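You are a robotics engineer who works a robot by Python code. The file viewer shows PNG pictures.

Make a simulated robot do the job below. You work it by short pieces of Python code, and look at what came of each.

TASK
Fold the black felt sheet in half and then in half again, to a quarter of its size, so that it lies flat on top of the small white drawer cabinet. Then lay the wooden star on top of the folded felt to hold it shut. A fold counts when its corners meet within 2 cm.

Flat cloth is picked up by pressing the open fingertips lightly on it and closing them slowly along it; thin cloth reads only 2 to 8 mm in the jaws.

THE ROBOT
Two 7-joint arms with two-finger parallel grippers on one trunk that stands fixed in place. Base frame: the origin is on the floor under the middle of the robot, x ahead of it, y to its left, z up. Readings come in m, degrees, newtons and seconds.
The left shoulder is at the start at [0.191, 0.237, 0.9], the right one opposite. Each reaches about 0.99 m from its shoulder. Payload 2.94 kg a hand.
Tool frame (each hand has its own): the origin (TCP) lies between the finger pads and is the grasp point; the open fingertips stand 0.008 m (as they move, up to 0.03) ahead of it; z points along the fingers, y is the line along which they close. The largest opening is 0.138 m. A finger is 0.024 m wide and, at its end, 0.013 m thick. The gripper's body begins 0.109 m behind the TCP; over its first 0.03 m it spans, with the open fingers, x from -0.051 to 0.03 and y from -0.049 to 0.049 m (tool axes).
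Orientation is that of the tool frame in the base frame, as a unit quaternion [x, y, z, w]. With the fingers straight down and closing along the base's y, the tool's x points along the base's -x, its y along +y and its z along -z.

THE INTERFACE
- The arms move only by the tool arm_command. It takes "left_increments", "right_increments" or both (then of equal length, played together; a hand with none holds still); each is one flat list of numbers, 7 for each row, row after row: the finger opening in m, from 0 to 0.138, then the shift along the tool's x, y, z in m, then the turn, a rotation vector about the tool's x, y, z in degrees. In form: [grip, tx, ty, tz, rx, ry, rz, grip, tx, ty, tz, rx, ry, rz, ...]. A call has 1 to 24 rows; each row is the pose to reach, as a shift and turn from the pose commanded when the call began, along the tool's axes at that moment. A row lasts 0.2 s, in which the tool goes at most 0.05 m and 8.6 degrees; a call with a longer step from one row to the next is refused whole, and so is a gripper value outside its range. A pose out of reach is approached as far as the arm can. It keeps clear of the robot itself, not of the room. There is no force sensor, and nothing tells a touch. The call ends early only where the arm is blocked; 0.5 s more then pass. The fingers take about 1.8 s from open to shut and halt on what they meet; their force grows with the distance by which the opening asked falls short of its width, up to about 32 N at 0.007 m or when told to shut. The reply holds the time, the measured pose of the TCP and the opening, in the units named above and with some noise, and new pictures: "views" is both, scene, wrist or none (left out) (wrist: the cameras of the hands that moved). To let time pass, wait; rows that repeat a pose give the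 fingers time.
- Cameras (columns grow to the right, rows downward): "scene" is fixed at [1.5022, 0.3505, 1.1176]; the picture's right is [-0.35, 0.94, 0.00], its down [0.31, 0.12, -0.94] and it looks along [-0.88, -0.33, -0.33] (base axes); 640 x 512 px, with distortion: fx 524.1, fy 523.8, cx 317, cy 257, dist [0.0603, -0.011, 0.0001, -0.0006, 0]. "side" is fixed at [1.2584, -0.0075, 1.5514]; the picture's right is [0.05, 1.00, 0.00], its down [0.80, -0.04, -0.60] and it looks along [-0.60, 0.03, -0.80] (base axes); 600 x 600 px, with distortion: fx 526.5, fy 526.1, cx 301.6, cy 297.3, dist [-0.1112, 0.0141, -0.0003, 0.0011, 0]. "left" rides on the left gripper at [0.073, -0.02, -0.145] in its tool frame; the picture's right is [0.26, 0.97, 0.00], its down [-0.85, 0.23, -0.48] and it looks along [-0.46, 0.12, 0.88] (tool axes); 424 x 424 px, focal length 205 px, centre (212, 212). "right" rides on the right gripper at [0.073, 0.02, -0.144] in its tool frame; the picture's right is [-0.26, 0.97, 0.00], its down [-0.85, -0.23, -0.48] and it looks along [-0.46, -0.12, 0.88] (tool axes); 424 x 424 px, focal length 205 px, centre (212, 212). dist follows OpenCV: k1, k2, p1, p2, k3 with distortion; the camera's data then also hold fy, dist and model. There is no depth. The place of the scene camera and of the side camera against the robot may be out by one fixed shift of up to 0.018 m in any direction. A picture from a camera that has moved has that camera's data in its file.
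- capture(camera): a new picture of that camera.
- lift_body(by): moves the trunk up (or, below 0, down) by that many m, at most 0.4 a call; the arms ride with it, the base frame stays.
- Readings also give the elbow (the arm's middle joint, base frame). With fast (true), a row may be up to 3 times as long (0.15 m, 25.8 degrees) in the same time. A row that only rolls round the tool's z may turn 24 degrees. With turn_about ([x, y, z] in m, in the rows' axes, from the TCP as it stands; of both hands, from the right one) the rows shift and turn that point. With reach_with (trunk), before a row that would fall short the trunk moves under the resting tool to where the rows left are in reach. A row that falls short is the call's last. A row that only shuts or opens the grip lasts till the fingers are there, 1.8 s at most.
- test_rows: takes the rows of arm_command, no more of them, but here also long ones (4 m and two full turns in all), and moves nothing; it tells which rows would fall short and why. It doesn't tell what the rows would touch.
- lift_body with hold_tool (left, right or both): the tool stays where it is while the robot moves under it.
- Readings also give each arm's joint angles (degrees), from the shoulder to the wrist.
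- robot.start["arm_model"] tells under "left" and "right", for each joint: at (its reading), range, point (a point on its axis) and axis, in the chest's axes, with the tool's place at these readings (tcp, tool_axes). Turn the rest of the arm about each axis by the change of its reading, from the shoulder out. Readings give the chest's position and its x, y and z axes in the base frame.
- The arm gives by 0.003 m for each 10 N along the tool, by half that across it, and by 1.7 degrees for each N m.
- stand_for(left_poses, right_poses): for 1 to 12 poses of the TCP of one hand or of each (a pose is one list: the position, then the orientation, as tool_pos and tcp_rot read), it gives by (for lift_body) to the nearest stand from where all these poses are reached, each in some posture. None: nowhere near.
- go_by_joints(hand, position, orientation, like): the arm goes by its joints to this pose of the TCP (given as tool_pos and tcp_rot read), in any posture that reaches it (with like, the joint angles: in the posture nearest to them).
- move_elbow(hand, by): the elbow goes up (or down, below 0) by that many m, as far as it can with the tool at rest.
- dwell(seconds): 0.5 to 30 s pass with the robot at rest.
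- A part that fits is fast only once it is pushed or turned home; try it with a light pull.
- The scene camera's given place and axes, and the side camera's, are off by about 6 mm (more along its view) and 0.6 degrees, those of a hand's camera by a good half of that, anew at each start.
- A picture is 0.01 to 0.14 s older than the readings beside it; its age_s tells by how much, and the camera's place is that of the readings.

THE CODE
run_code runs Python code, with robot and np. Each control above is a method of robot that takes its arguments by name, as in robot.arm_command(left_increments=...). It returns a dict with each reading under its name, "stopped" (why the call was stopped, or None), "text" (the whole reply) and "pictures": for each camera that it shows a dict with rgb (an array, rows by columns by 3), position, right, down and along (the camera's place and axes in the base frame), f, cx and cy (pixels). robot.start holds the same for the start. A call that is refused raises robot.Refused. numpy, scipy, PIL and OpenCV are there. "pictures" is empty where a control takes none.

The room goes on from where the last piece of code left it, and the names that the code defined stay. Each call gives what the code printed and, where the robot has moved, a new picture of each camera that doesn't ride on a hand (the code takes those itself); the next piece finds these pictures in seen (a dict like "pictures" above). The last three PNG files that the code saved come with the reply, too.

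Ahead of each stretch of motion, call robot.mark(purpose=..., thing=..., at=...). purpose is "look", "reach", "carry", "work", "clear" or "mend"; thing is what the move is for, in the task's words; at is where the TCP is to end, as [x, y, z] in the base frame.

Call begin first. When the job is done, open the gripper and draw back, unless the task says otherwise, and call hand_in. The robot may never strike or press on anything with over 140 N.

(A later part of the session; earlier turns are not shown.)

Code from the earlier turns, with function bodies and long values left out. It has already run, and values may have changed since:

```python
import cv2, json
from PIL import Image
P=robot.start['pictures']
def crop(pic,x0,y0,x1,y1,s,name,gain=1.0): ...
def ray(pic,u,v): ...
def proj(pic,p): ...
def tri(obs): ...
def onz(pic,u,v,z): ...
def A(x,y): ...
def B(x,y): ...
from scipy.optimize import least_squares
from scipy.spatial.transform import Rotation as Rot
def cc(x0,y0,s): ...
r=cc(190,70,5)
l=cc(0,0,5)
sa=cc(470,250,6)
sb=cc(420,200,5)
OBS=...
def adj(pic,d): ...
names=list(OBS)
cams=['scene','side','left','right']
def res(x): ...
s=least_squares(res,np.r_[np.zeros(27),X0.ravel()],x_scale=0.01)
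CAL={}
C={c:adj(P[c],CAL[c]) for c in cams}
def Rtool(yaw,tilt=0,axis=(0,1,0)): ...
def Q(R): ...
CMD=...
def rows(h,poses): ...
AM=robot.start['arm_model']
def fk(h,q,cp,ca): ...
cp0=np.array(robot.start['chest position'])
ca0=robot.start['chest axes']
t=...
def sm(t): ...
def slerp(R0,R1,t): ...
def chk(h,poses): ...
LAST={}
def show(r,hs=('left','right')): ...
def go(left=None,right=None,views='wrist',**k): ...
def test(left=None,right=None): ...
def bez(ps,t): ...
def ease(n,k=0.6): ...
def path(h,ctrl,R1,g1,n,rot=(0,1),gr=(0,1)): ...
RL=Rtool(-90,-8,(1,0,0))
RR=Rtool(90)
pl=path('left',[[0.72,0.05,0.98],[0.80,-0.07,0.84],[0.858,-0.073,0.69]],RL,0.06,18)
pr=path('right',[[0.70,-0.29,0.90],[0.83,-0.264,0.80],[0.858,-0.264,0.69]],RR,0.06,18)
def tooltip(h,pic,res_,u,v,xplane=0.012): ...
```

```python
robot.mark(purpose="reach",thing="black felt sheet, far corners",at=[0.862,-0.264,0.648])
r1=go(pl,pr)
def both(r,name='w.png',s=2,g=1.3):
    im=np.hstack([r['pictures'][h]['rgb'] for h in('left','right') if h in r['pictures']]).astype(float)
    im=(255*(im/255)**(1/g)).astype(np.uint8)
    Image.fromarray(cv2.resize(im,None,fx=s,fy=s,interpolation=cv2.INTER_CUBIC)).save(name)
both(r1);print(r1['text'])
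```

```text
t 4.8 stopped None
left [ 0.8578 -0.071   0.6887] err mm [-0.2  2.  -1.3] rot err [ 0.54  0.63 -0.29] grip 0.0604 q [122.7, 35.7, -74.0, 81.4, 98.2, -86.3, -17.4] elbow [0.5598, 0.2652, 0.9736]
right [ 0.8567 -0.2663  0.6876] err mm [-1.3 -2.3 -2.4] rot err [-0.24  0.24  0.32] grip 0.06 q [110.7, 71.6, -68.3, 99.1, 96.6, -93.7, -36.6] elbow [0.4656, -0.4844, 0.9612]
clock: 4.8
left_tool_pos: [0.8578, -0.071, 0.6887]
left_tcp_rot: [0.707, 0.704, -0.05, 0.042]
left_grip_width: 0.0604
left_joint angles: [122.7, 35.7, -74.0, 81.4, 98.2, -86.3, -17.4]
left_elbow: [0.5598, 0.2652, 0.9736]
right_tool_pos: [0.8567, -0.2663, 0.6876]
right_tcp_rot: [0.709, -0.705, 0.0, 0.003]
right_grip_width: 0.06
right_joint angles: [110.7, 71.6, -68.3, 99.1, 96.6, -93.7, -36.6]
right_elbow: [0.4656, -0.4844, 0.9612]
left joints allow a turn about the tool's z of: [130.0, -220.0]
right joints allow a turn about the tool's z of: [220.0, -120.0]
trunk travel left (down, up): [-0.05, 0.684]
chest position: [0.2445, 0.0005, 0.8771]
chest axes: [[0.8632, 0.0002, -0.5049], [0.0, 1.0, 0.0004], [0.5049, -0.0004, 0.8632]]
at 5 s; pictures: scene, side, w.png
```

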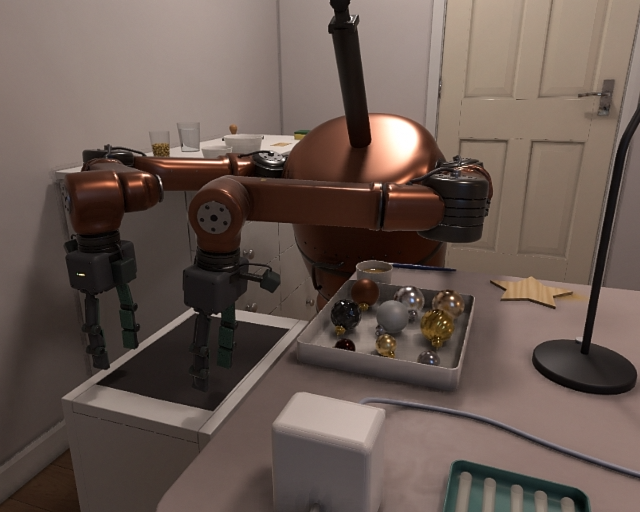

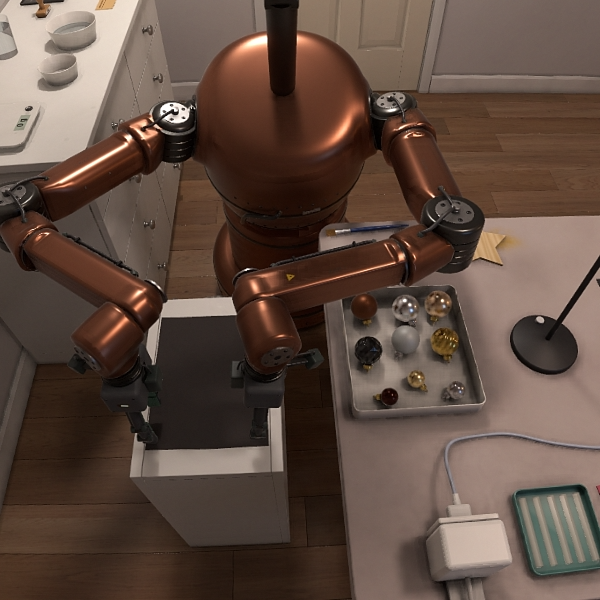

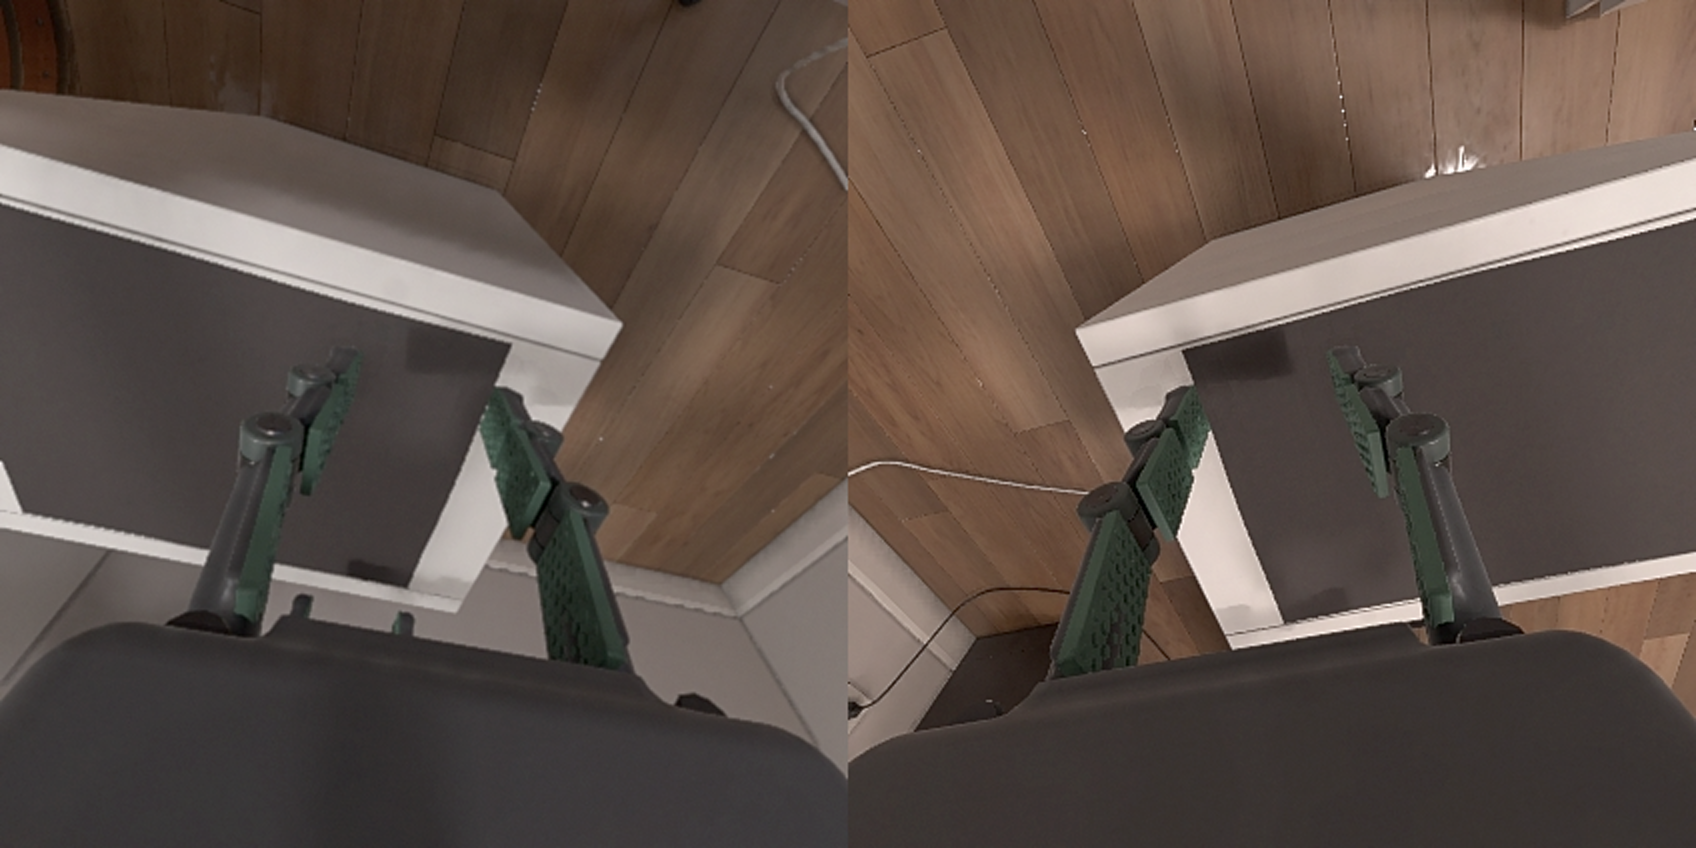

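```python
cl=robot.capture(camera='left');cr=robot.capture(camera='right')
print(cl.keys());print(cl['text'])
W1={'left':cl['pictures']['left'],'right':cr['pictures']['right']}
for h in W1: print(W1[h]['position'],r1['pictures'][h]['position'])
crop(W1['left'],140,140,330,320,5,'a.png',1.4)
crop(W1['right'],100,150,290,335,5,'b.png',1.4)
```

```text
dict_keys(['stopped', 'text', 'taken', 'pictures'])
taken
[0.8393 0.0213 0.822 ] [0.8393 0.0213 0.822 ]
[ 0.8389 -0.34    0.8334] [ 0.8389 -0.34    0.8334]
at 5 s; pictures: a.png, b.png
```

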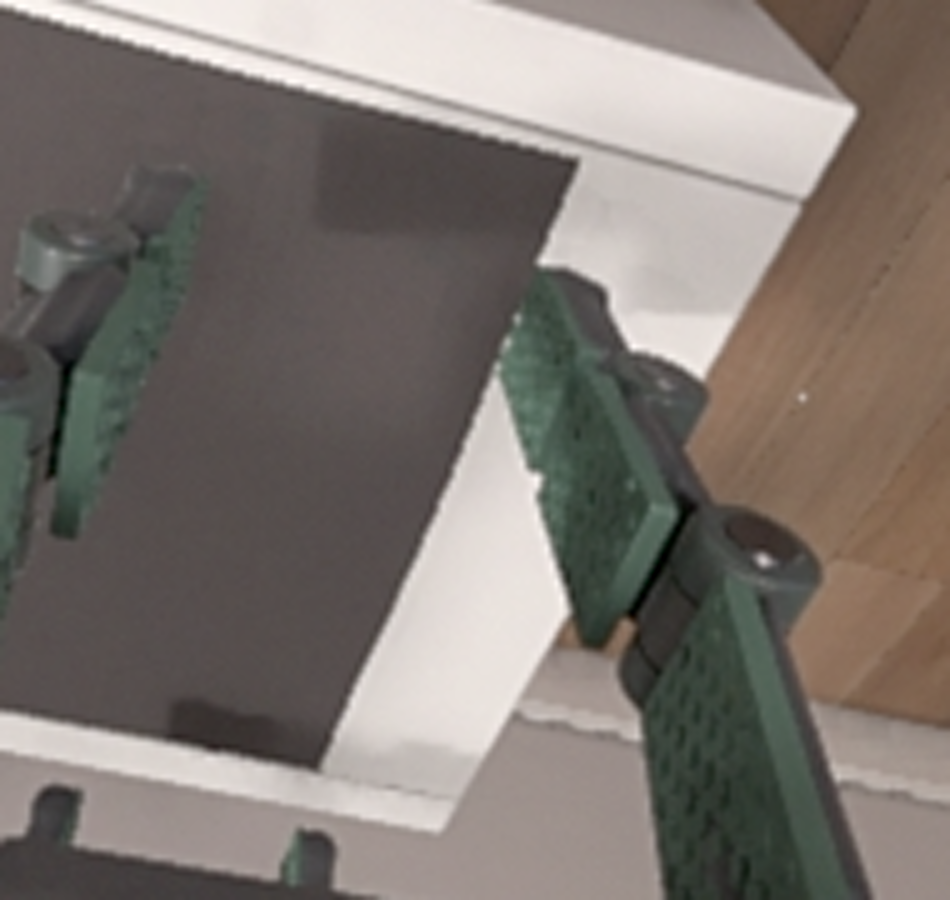

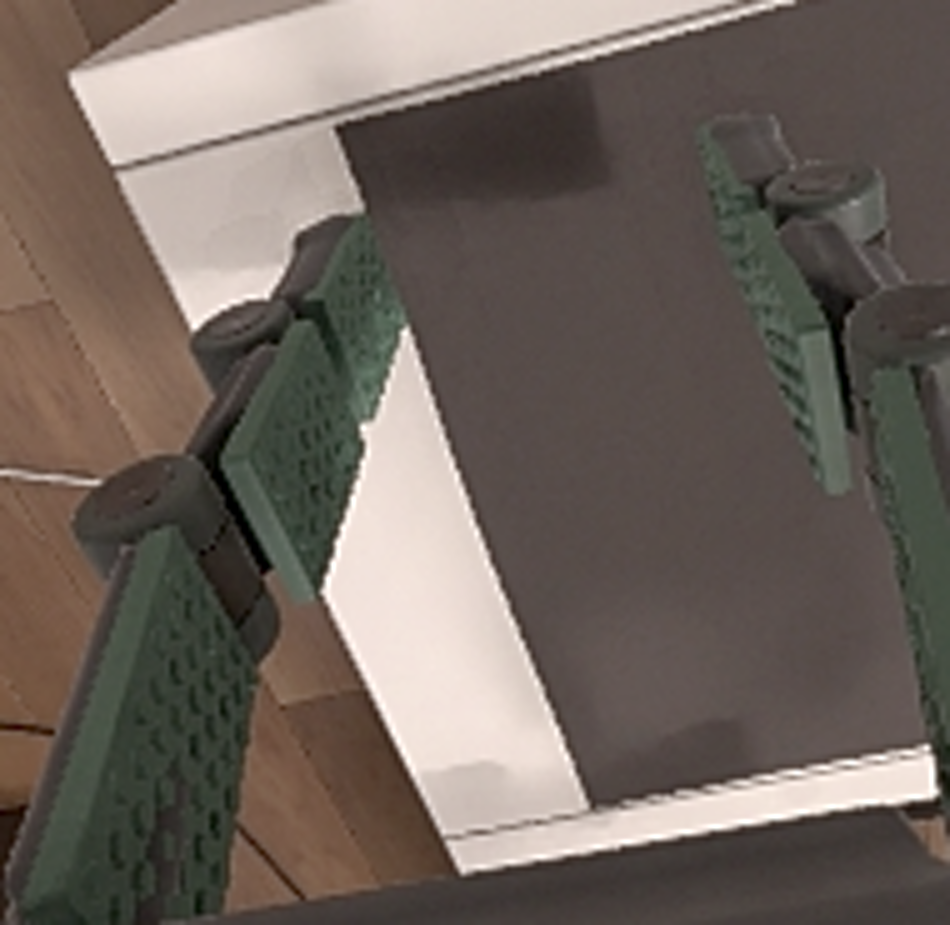

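```python
la=cc(140,140,5);rb=cc(100,150,5)
PICS={'scene':P['scene'],'side':P['side'],'left':P['left'],'right':P['right'],'left1':W1['left'],'right1':W1['right']}
OBS['f_fl'].update(left1=la(580,158),right1=rb(591,807))
OBS['f_fr'].update(left1=la(319,771),right1=rb(333,126))
OBS['c_fl'].update(left1=la(859,110),right1=rb(462,876))
OBS['c_fr'].update(left1=la(441,832),right1=rb(68,74))
def adjl(pic,d):
    # correction in the camera's own axes
    M=np.array([pic['right'],pic['down'],pic['along']]).T
    return adj(pic,np.r_[M@d[:3],M@d[3:]])
def fix(c,pic,x=None):
    x=XS if x is None else x
    D=x[3:27].reshape(4,6);c=c.rstrip('0123456789');i=cams.index(c);d=D[i].copy()
    if i<2: d[:3]+=x[:3];return adj(pic,d)
    return adjl(pic,d)
def res(x):
    D=x[3:27].reshape(4,6);X=x[27:].reshape(-1,3);o=list(x[:3]/0.009)
    for i in range(4):
        o+=list(D[i,:3]/(0.004 if i<2 else .002))+list(D[i,3:]/np.radians(.35 if i<2 else .25))
    Cc={c:fix(c,p,x) for c,p in PICS.items()}
    for n,p in zip(names,X):
        for c,uv in OBS[n].items(): o+=list((proj(Cc[c],p)[0]-uv)/0.45)
    for g in (X[:4],X[4:8],X[8:]): o+=list((g[:,2]-g[:,2].mean())/0.0005)
    return np.array(o)
s=least_squares(res,np.r_[np.zeros(27),s.x[27:]],x_scale=0.01);XS=s.x
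print(s.cost,s.x[:3]);print(s.x[3:27].reshape(4,6))
cov=np.linalg.inv(s.jac.T@s.jac);sd=np.sqrt(np.diag(cov))[27:].reshape(-1,3)
X=dict(zip(names,s.x[27:].reshape(-1,3)))
for n,e in list(zip(names,sd))[:10]:print(n,X[n],e)
Wl=fix('left',W1['left']);Wr=fix('right',W1['right'])
print(tooltip('left',Wl,r1,*la(205,178)),tooltip('left',Wl,r1,*la(535,267)),tooltip('left',Wl,r1,*la(498,365),-.012))
print(tooltip('right',Wr,r1,*rb(698,127)),tooltip('right',Wr,r1,*rb(368,216)),tooltip('right',Wr,r1,*rb(408,322),-.012))
print('right tips seen by left');
for uv in (la(80,790),la(298,828)):
    o,d=ray(Wl,*uv);print(o+d*(r1['right_tool_pos'][1]-0.012-o[1])/d[1])
```

```text
16.9078711286791 [ 0.0038 -0.0038  0.006 ]
[[ 0.0001  0.002  -0.0013 -0.0054 -0.0025 -0.0025]
 [ 0.0007 -0.0027  0.0025 -0.0003 -0.0016 -0.0038]
 [ 0.0018  0.0007 -0.0002  0.002   0.0036 -0.0006]
 [ 0.0027 -0.0008  0.0005  0.0025  0.0052 -0.0019]]
f_nr [ 0.5995 -0.2833  0.6199] [0.0009 0.0009 0.0017]
f_nl [ 0.6014 -0.053   0.62  ] [0.0007 0.0007 0.0016]
f_fl [ 0.9001 -0.0553  0.6199] [0.0008 0.0008 0.0016]
f_fr [ 0.8992 -0.2859  0.6201] [0.0009 0.0009 0.0016]
c_nr [ 0.5499 -0.3094  0.6186] [0.0009 0.001  0.0017]
c_nl [ 0.5509 -0.0292  0.6184] [0.0007 0.0008 0.0016]
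c_fl [ 0.9503 -0.0303  0.6185] [0.0009 0.0009 0.0016]
c_fr [ 0.9496 -0.31    0.6185] [0.0009 0.0009 0.0016]
s0 [0.4569 0.4024 0.7452] [0.0015 0.0013 0.002 ]
s1 [0.512  0.4712 0.7449] [0.0015 0.0014 0.002 ]
[ 0.012  -0.0301  0.0311] [0.012  0.0316 0.0293] [-0.012   0.0334  0.0354]
[0.012  0.0306 0.0302] [ 0.012  -0.0309  0.028 ] [-0.012  -0.0319  0.0305]
right tips seen by left
[ 0.8246 -0.2783  0.6467]
[ 0.8925 -0.2783  0.6458]
at 5 s; pictures: none, as the robot has not moved
```

```python
def sync(r,hs=('left','right')):
    for h in hs:
        CMD[h][0]=np.array(r[h+'_tool_pos']);CMD[h][1]=Rot.from_quat(r[h+'_tcp_rot']).as_matrix()
sync(r1)
RL=Rtool(-90)
pl=path('left',[[0.864,-0.079,0.665],[0.864,-0.079,0.6485]],RL,0.06,6,rot=(0,.7))
pr=path('right',[[0.863,-0.262,0.665],[0.863,-0.262,0.6485]],RR,0.06,6,rot=(0,.7))
test(pl,pr)
r2=go(pl,pr);both(r2);print(r2['chest position'])
```

```text
L [np.float64(0.009179853903387998), np.float64(2.259808877382419)]
R [np.float64(0.008746500323048112), np.float64(0.1425126011429824)]
left hand would fall short: row 3, 4, 5, 6 (row 3: the arm is stretched; short by 0.006 m and 1.0 degrees; the last pose is in reach with the trunk moved by -0.05 m; with reach_with the robot looks for a place from which the rows are in reach)
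t 6.5 stopped None
left [ 0.8661 -0.0763  0.668 ] err mm [ 2.1  2.7 19.5] rot err [-3.24  0.65  0.16] grip 0.0604 q [118.6, 30.3, -68.4, 77.5, 90.4, -93.5, -17.0] elbow [0.5675, 0.2383, 0.9409]
right [ 0.8651 -0.2641  0.6612] err mm [ 2.1 -2.1 12.7] rot err [0.   0.65 0.  ] grip 0.06 q [108.7, 70.4, -68.7, 98.5, 94.9, -91.9, -36.6] elbow [0.4728, -0.4833, 0.9515]
clock: 6.5
left_tool_pos: [0.8661, -0.0763, 0.668]
left_tcp_rot: [0.706, 0.708, -0.024, 0.016]
left_grip_width: 0.0604
left_joint angles: [118.6, 30.3, -68.4, 77.5, 90.4, -93.5, -17.0]
left_elbow: [0.5675, 0.2383, 0.9409]
left hand out of reach, approached as far as the arm can: row 3 (row 3: the arm is stretched; short by 0.005 m and 1.0 degrees)
right_tool_pos: [0.8651, -0.2641, 0.6612]
right_tcp_rot: [-0.707, 0.707, 0.004, -0.004]
right_grip_width: 0.06
right_joint angles: [108.7, 70.4, -68.7, 98.5, 94.9, -91.9, -36.6]
right_elbow: [0.4728, -0.4833, 0.9515]
left joints allow a turn about the tool's z of: [120.0, -220.0]
right joints allow a turn about the tool's z of: [220.0, -120.0]
trunk travel left (down, up): [-0.05, 0.684]
chest position: [0.2492, -0.0001, 0.8752]
chest axes: [[0.8603, 0.0001, -0.5097], [0.0001, 1.0, 0.0004], [0.5097, -0.0004, 0.8603]]
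[0.2492, -0.0001, 0.8752]
at 6 s; pictures: scene, side, w.png
```

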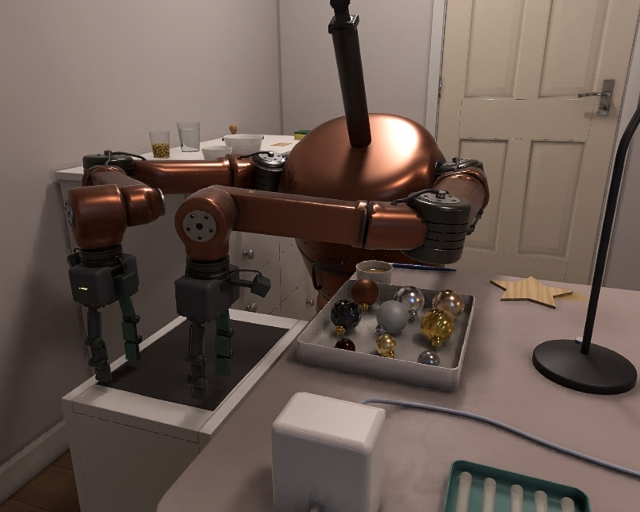

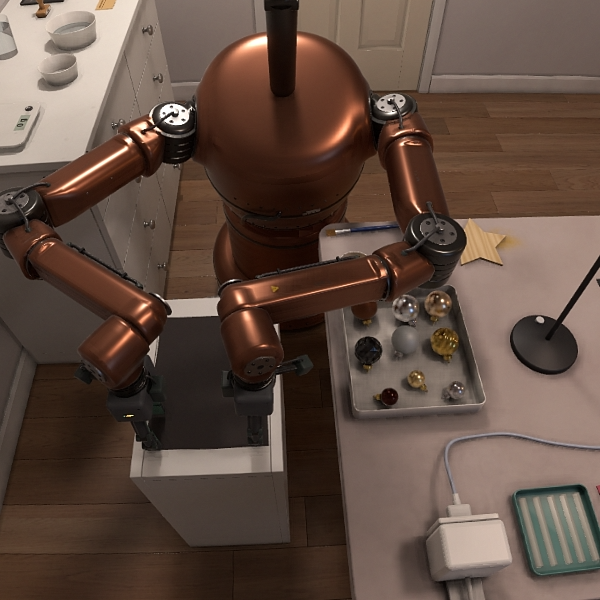

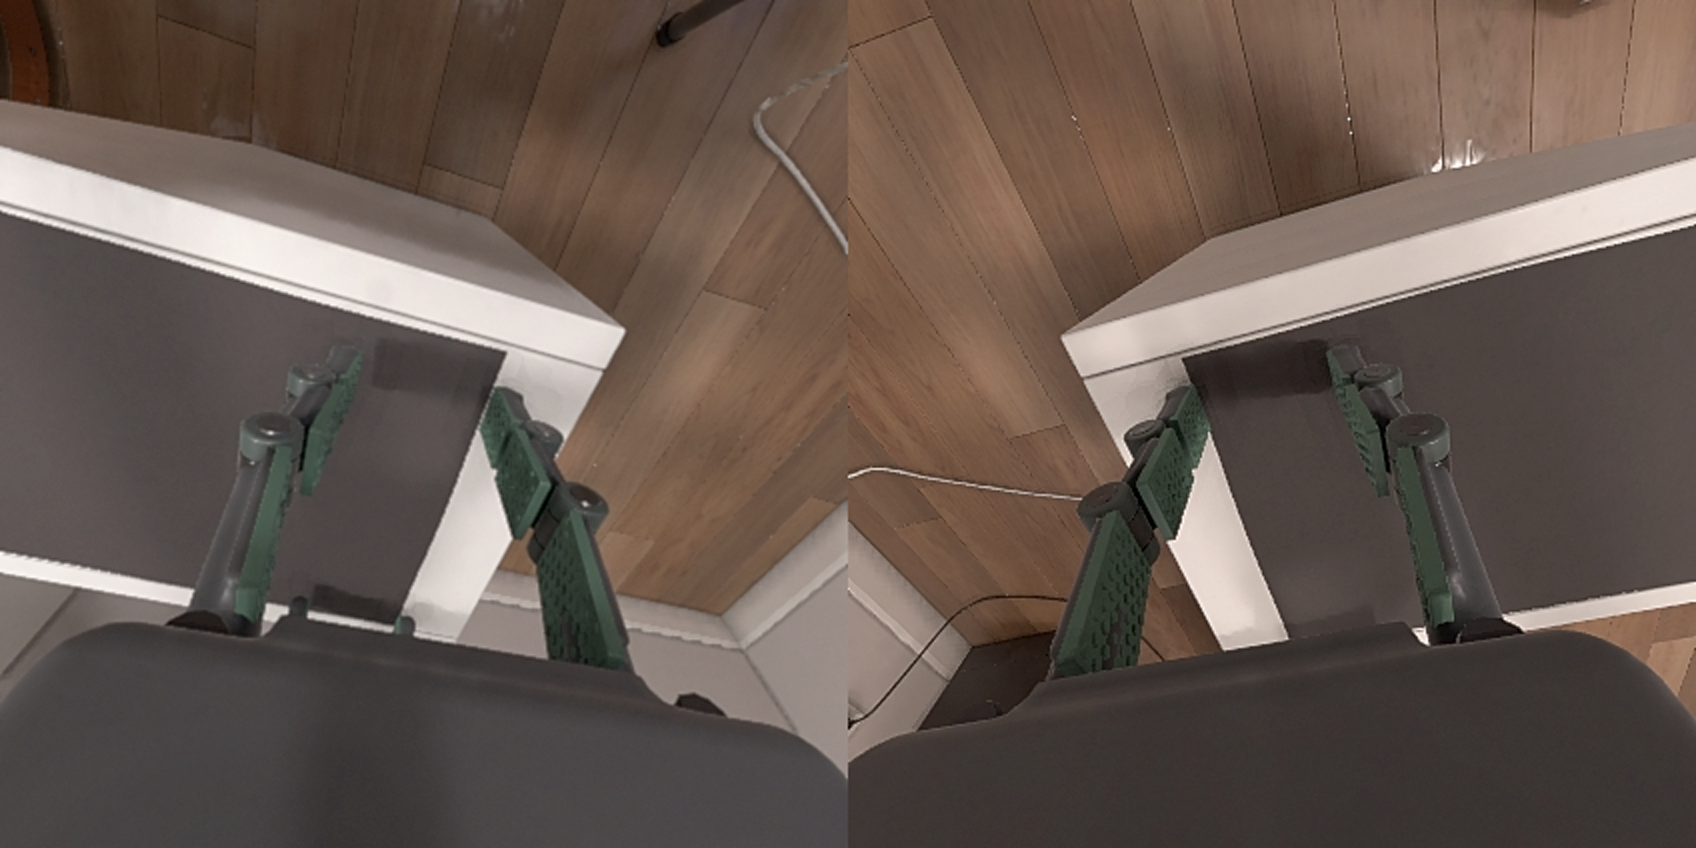

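```python
def test(left=None,right=None):
    a={}
    if left: a['left_increments']=rows('left',left);print('L',chk('left',left))
    if right: a['right_increments']=rows('right',right);print('R',chk('right',right))
    t=robot.test_rows(**a)['text'];print(t);return 'every row is in reach' in t
sync(r2)
RL=Rtool(-90,-5.5,(1,0,0))
pl=path('left',[[0.863,-0.076,0.6495]],RL,0.06,4)
pr=path('right',[[0.863,-0.262,0.6487]],RR,0.06,4)
if test(pl,pr):
    r3=go(pl,pr);both(r3);print(r3['chest position'])
```

```text
L [np.float64(0.0057453512117950755), np.float64(0.7214978906295985)]
R [np.float64(0.003934686842288056), np.float64(0.19854761252303033)]
every row is in reach
t 7.8 stopped None
left [ 0.8624 -0.0767  0.6517] err mm [-0.6 -0.7  2.2] rot err [-0.17 -0.01 -0.24] grip 0.0604 q [115.9, 31.8, -67.9, 80.5, 88.8, -90.5, -16.6] elbow [0.5679, 0.25, 0.9294]
right [ 0.8635 -0.2604  0.6494] err mm [0.5 1.6 0.7] rot err [ 0.24  0.08 -0.16] grip 0.06 q [107.4, 70.4, -68.7, 99.6, 93.6, -90.4, -35.7] elbow [0.4753, -0.4845, 0.9455]
[0.2483, -0.001, 0.8763]
at 8 s; pictures: scene, side, w.png
```

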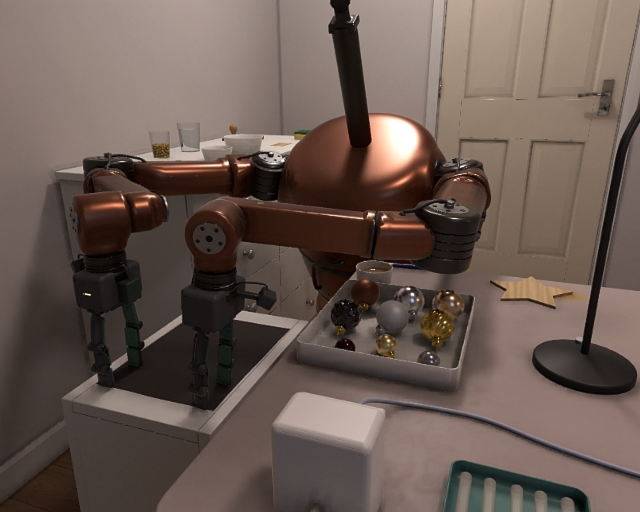

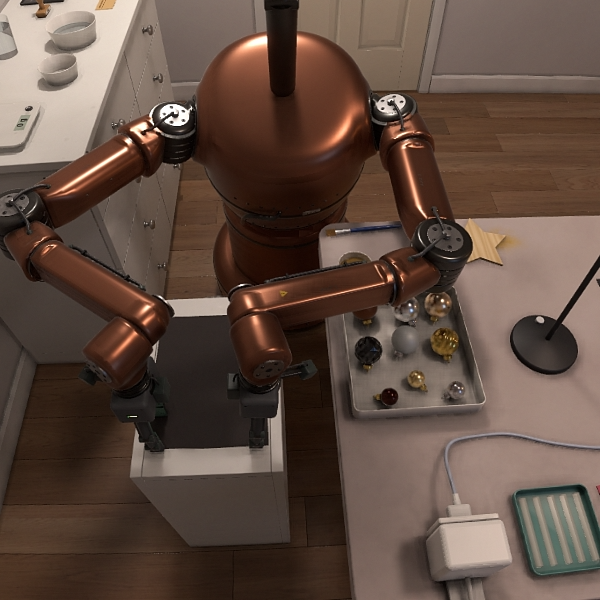

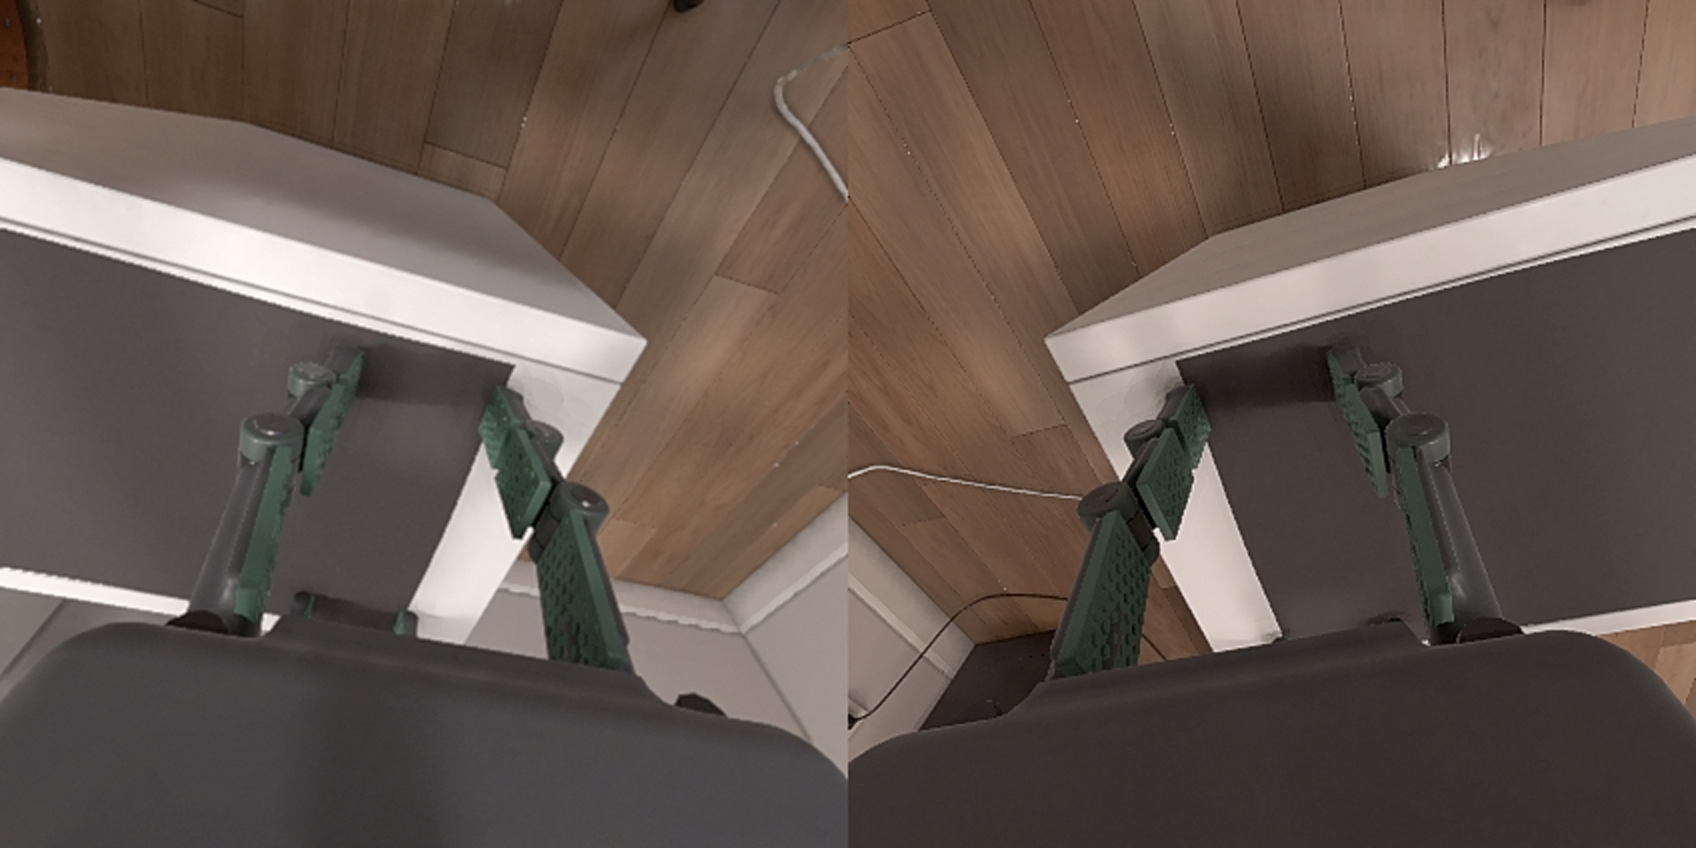

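```python
crop(P['scene'],360,20,510,180,7,'a.png',1.8)
crop(seen['scene'],60,240,280,430,5,'b.png',1.8)
```

```text
at 8 s; pictures: a.png, b.png
```

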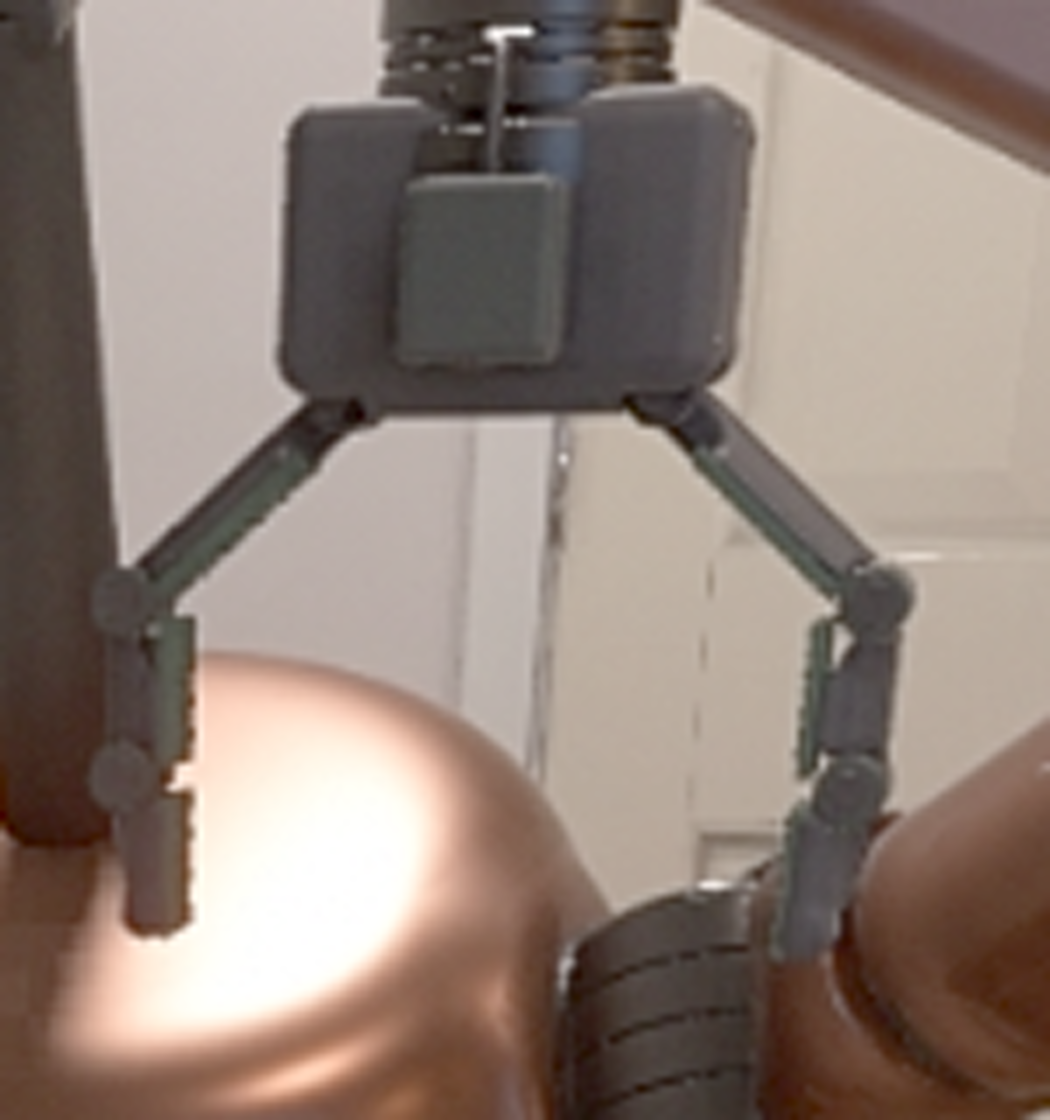

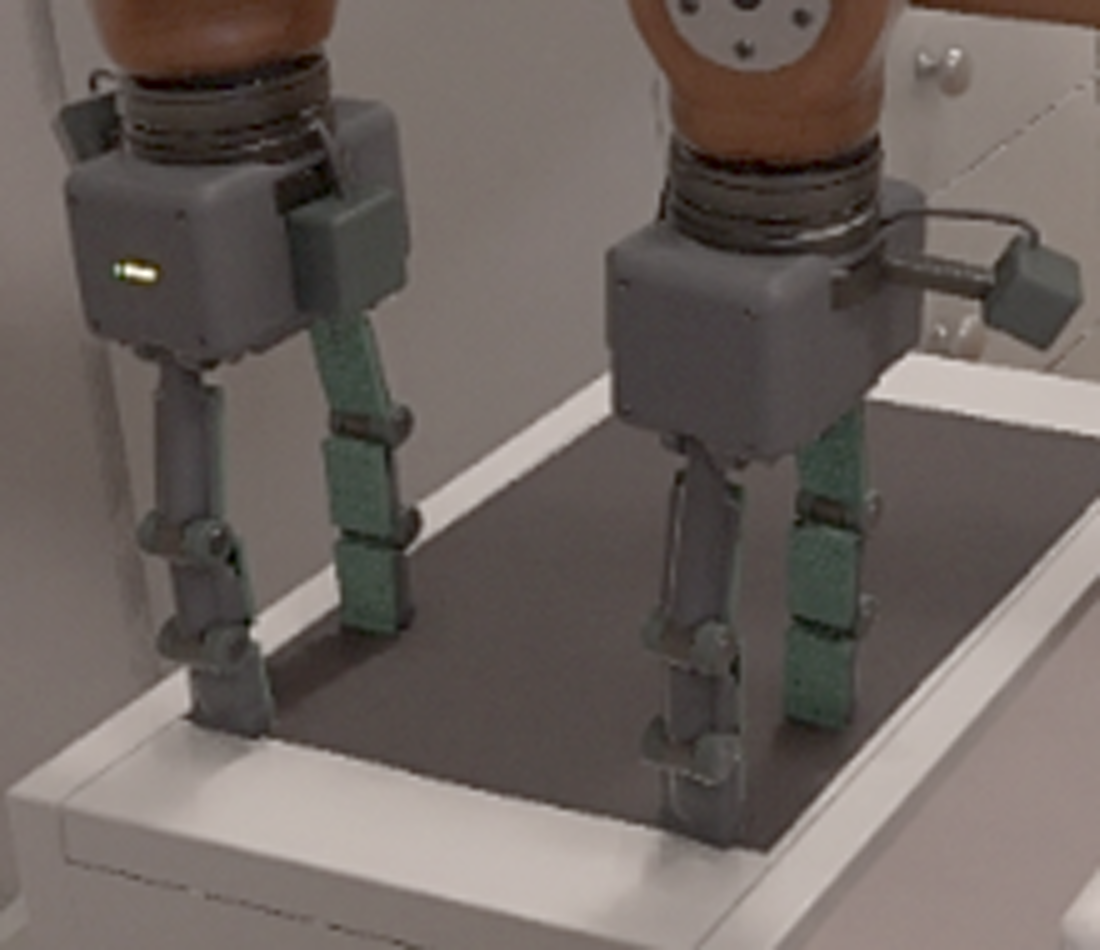

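```python
def adv(g,L=0.067,h0=0.02): return 0.030-(L-np.sqrt(L*L-(g/2-h0)**2))
def pinch(h,gs,dirn,dz=0,k=0.5):
    p0,R0,g0=CMD[h];o=[]
    for i,g in enumerate(gs):
        o.append((p0+np.array(dirn)*(g0-g)*k-R0[:,2]*(adv(g)-adv(g0))+np.array([0,0,dz*min(1,(i+1)/2)]),R0,g))
    return o
robot.mark(purpose="work",thing="black felt sheet: pinch the far edge",at=[0.836,-0.262,0.645])
gs=[0.06,0.056,0.052,0.048,0.044,0.040,0.036,0.032]
pl=pinch('left',gs,(-1,0,0),-0.0005);pr=pinch('right',gs,(-1,0,0),-0.0013)
r4=go(pl,pr);both(r4)
def fx(c='scene'): return robot.capture(camera=c)['pictures'][c]
crop(fx(),60,270,280,430,5,'b.png',1.8)
```

```text
t 9.9 stopped None
left [ 0.8492 -0.0757  0.6521] err mm [0.2 0.2 2.5] rot err [ 0.07 -0.42 -0.39] grip 0.0308 q [115.4, 32.9, -67.8, 84.3, 88.5, -90.7, -14.2] elbow [0.5689, 0.2579, 0.9271]
right [ 0.8501 -0.2593  0.6506] err mm [1.1 2.7 2.6] rot err [ 0.24  0.08 -0.16] grip 0.0308 q [106.9, 71.6, -68.4, 102.3, 93.9, -90.3, -34.2] elbow [0.469, -0.4921, 0.9447]
at 10 s; pictures: scene, side, w.png, b.png
```

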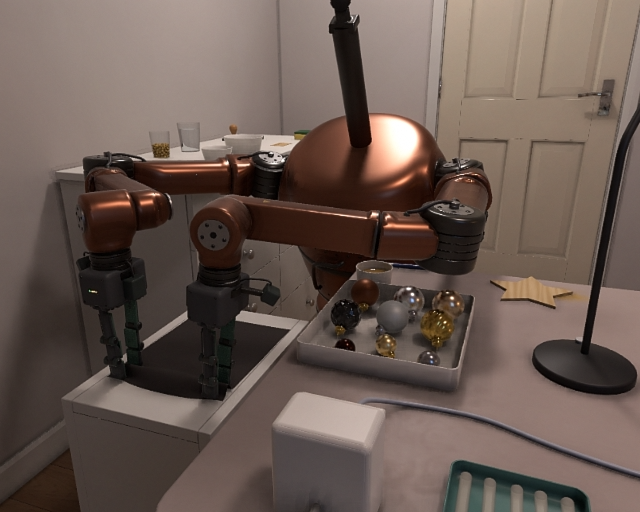

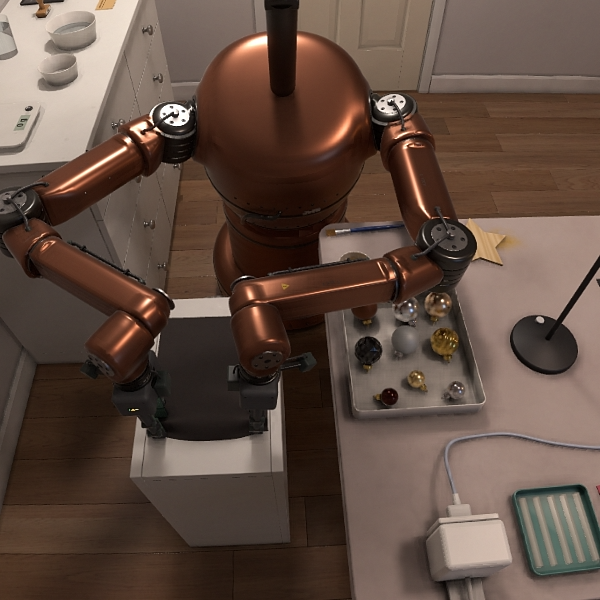

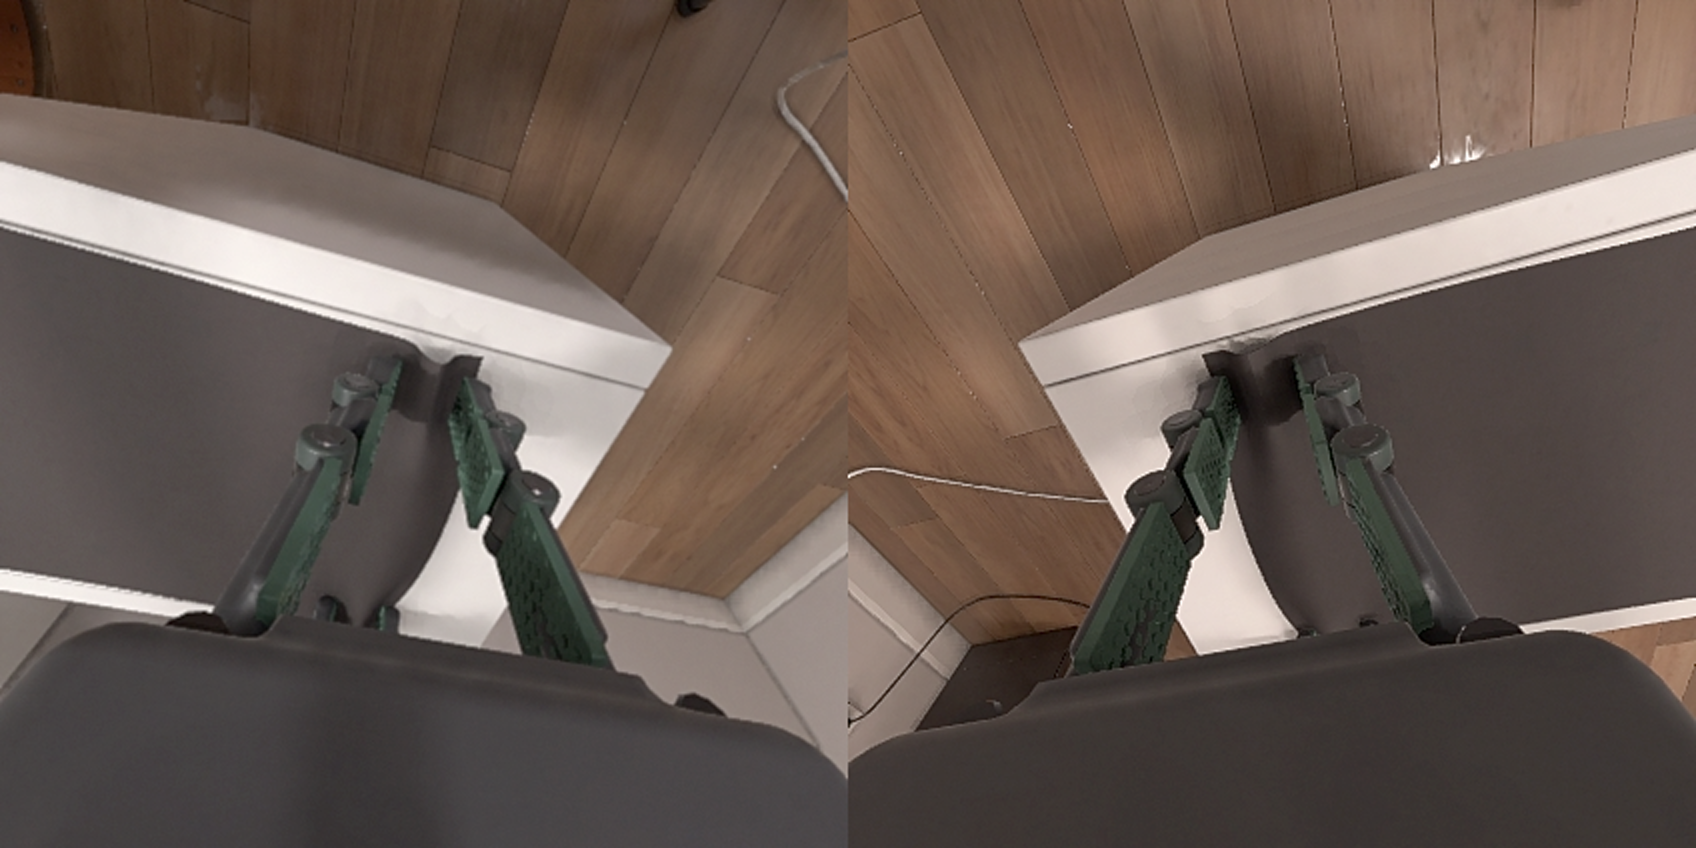

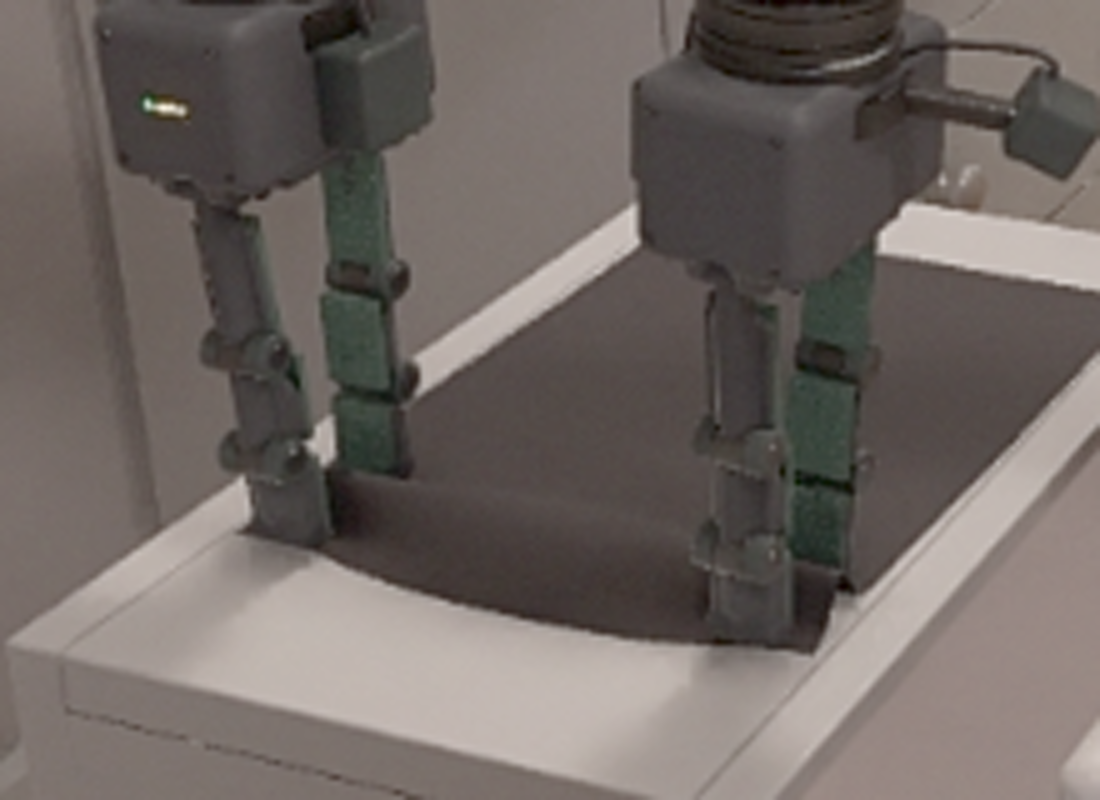

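```python
gs=[0.028,0.024,0.020,0.016,0.012,0.008,0.004,0.0,0.0]
pl=pinch('left',gs,(-1,0,0),0.0007);pr=pinch('right',gs,(-1,0,0),0.0007)
r5=go(pl,pr);both(r5)
crop(fx(),60,270,280,430,5,'b.png',1.8)
```

```text
t 12.2 stopped None
left [ 0.8317 -0.0767  0.6497] err mm [-1.3 -0.5  2.3] rot err [ 0.07 -0.43 -0.47] grip 0.0044 q [114.5, 33.8, -67.7, 88.2, 88.3, -90.7, -11.4] elbow [0.5675, 0.2679, 0.9198]
right [ 0.8313 -0.2616  0.6485] err mm [-1.7  0.4  2.7] rot err [ 0.08  0.08 -0.16] grip 0.0052 q [105.9, 73.4, -68.0, 106.1, 94.0, -89.8, -32.3] elbow [0.4626, -0.5008, 0.9451]
at 14 s; pictures: scene, side, w.png, b.png
```

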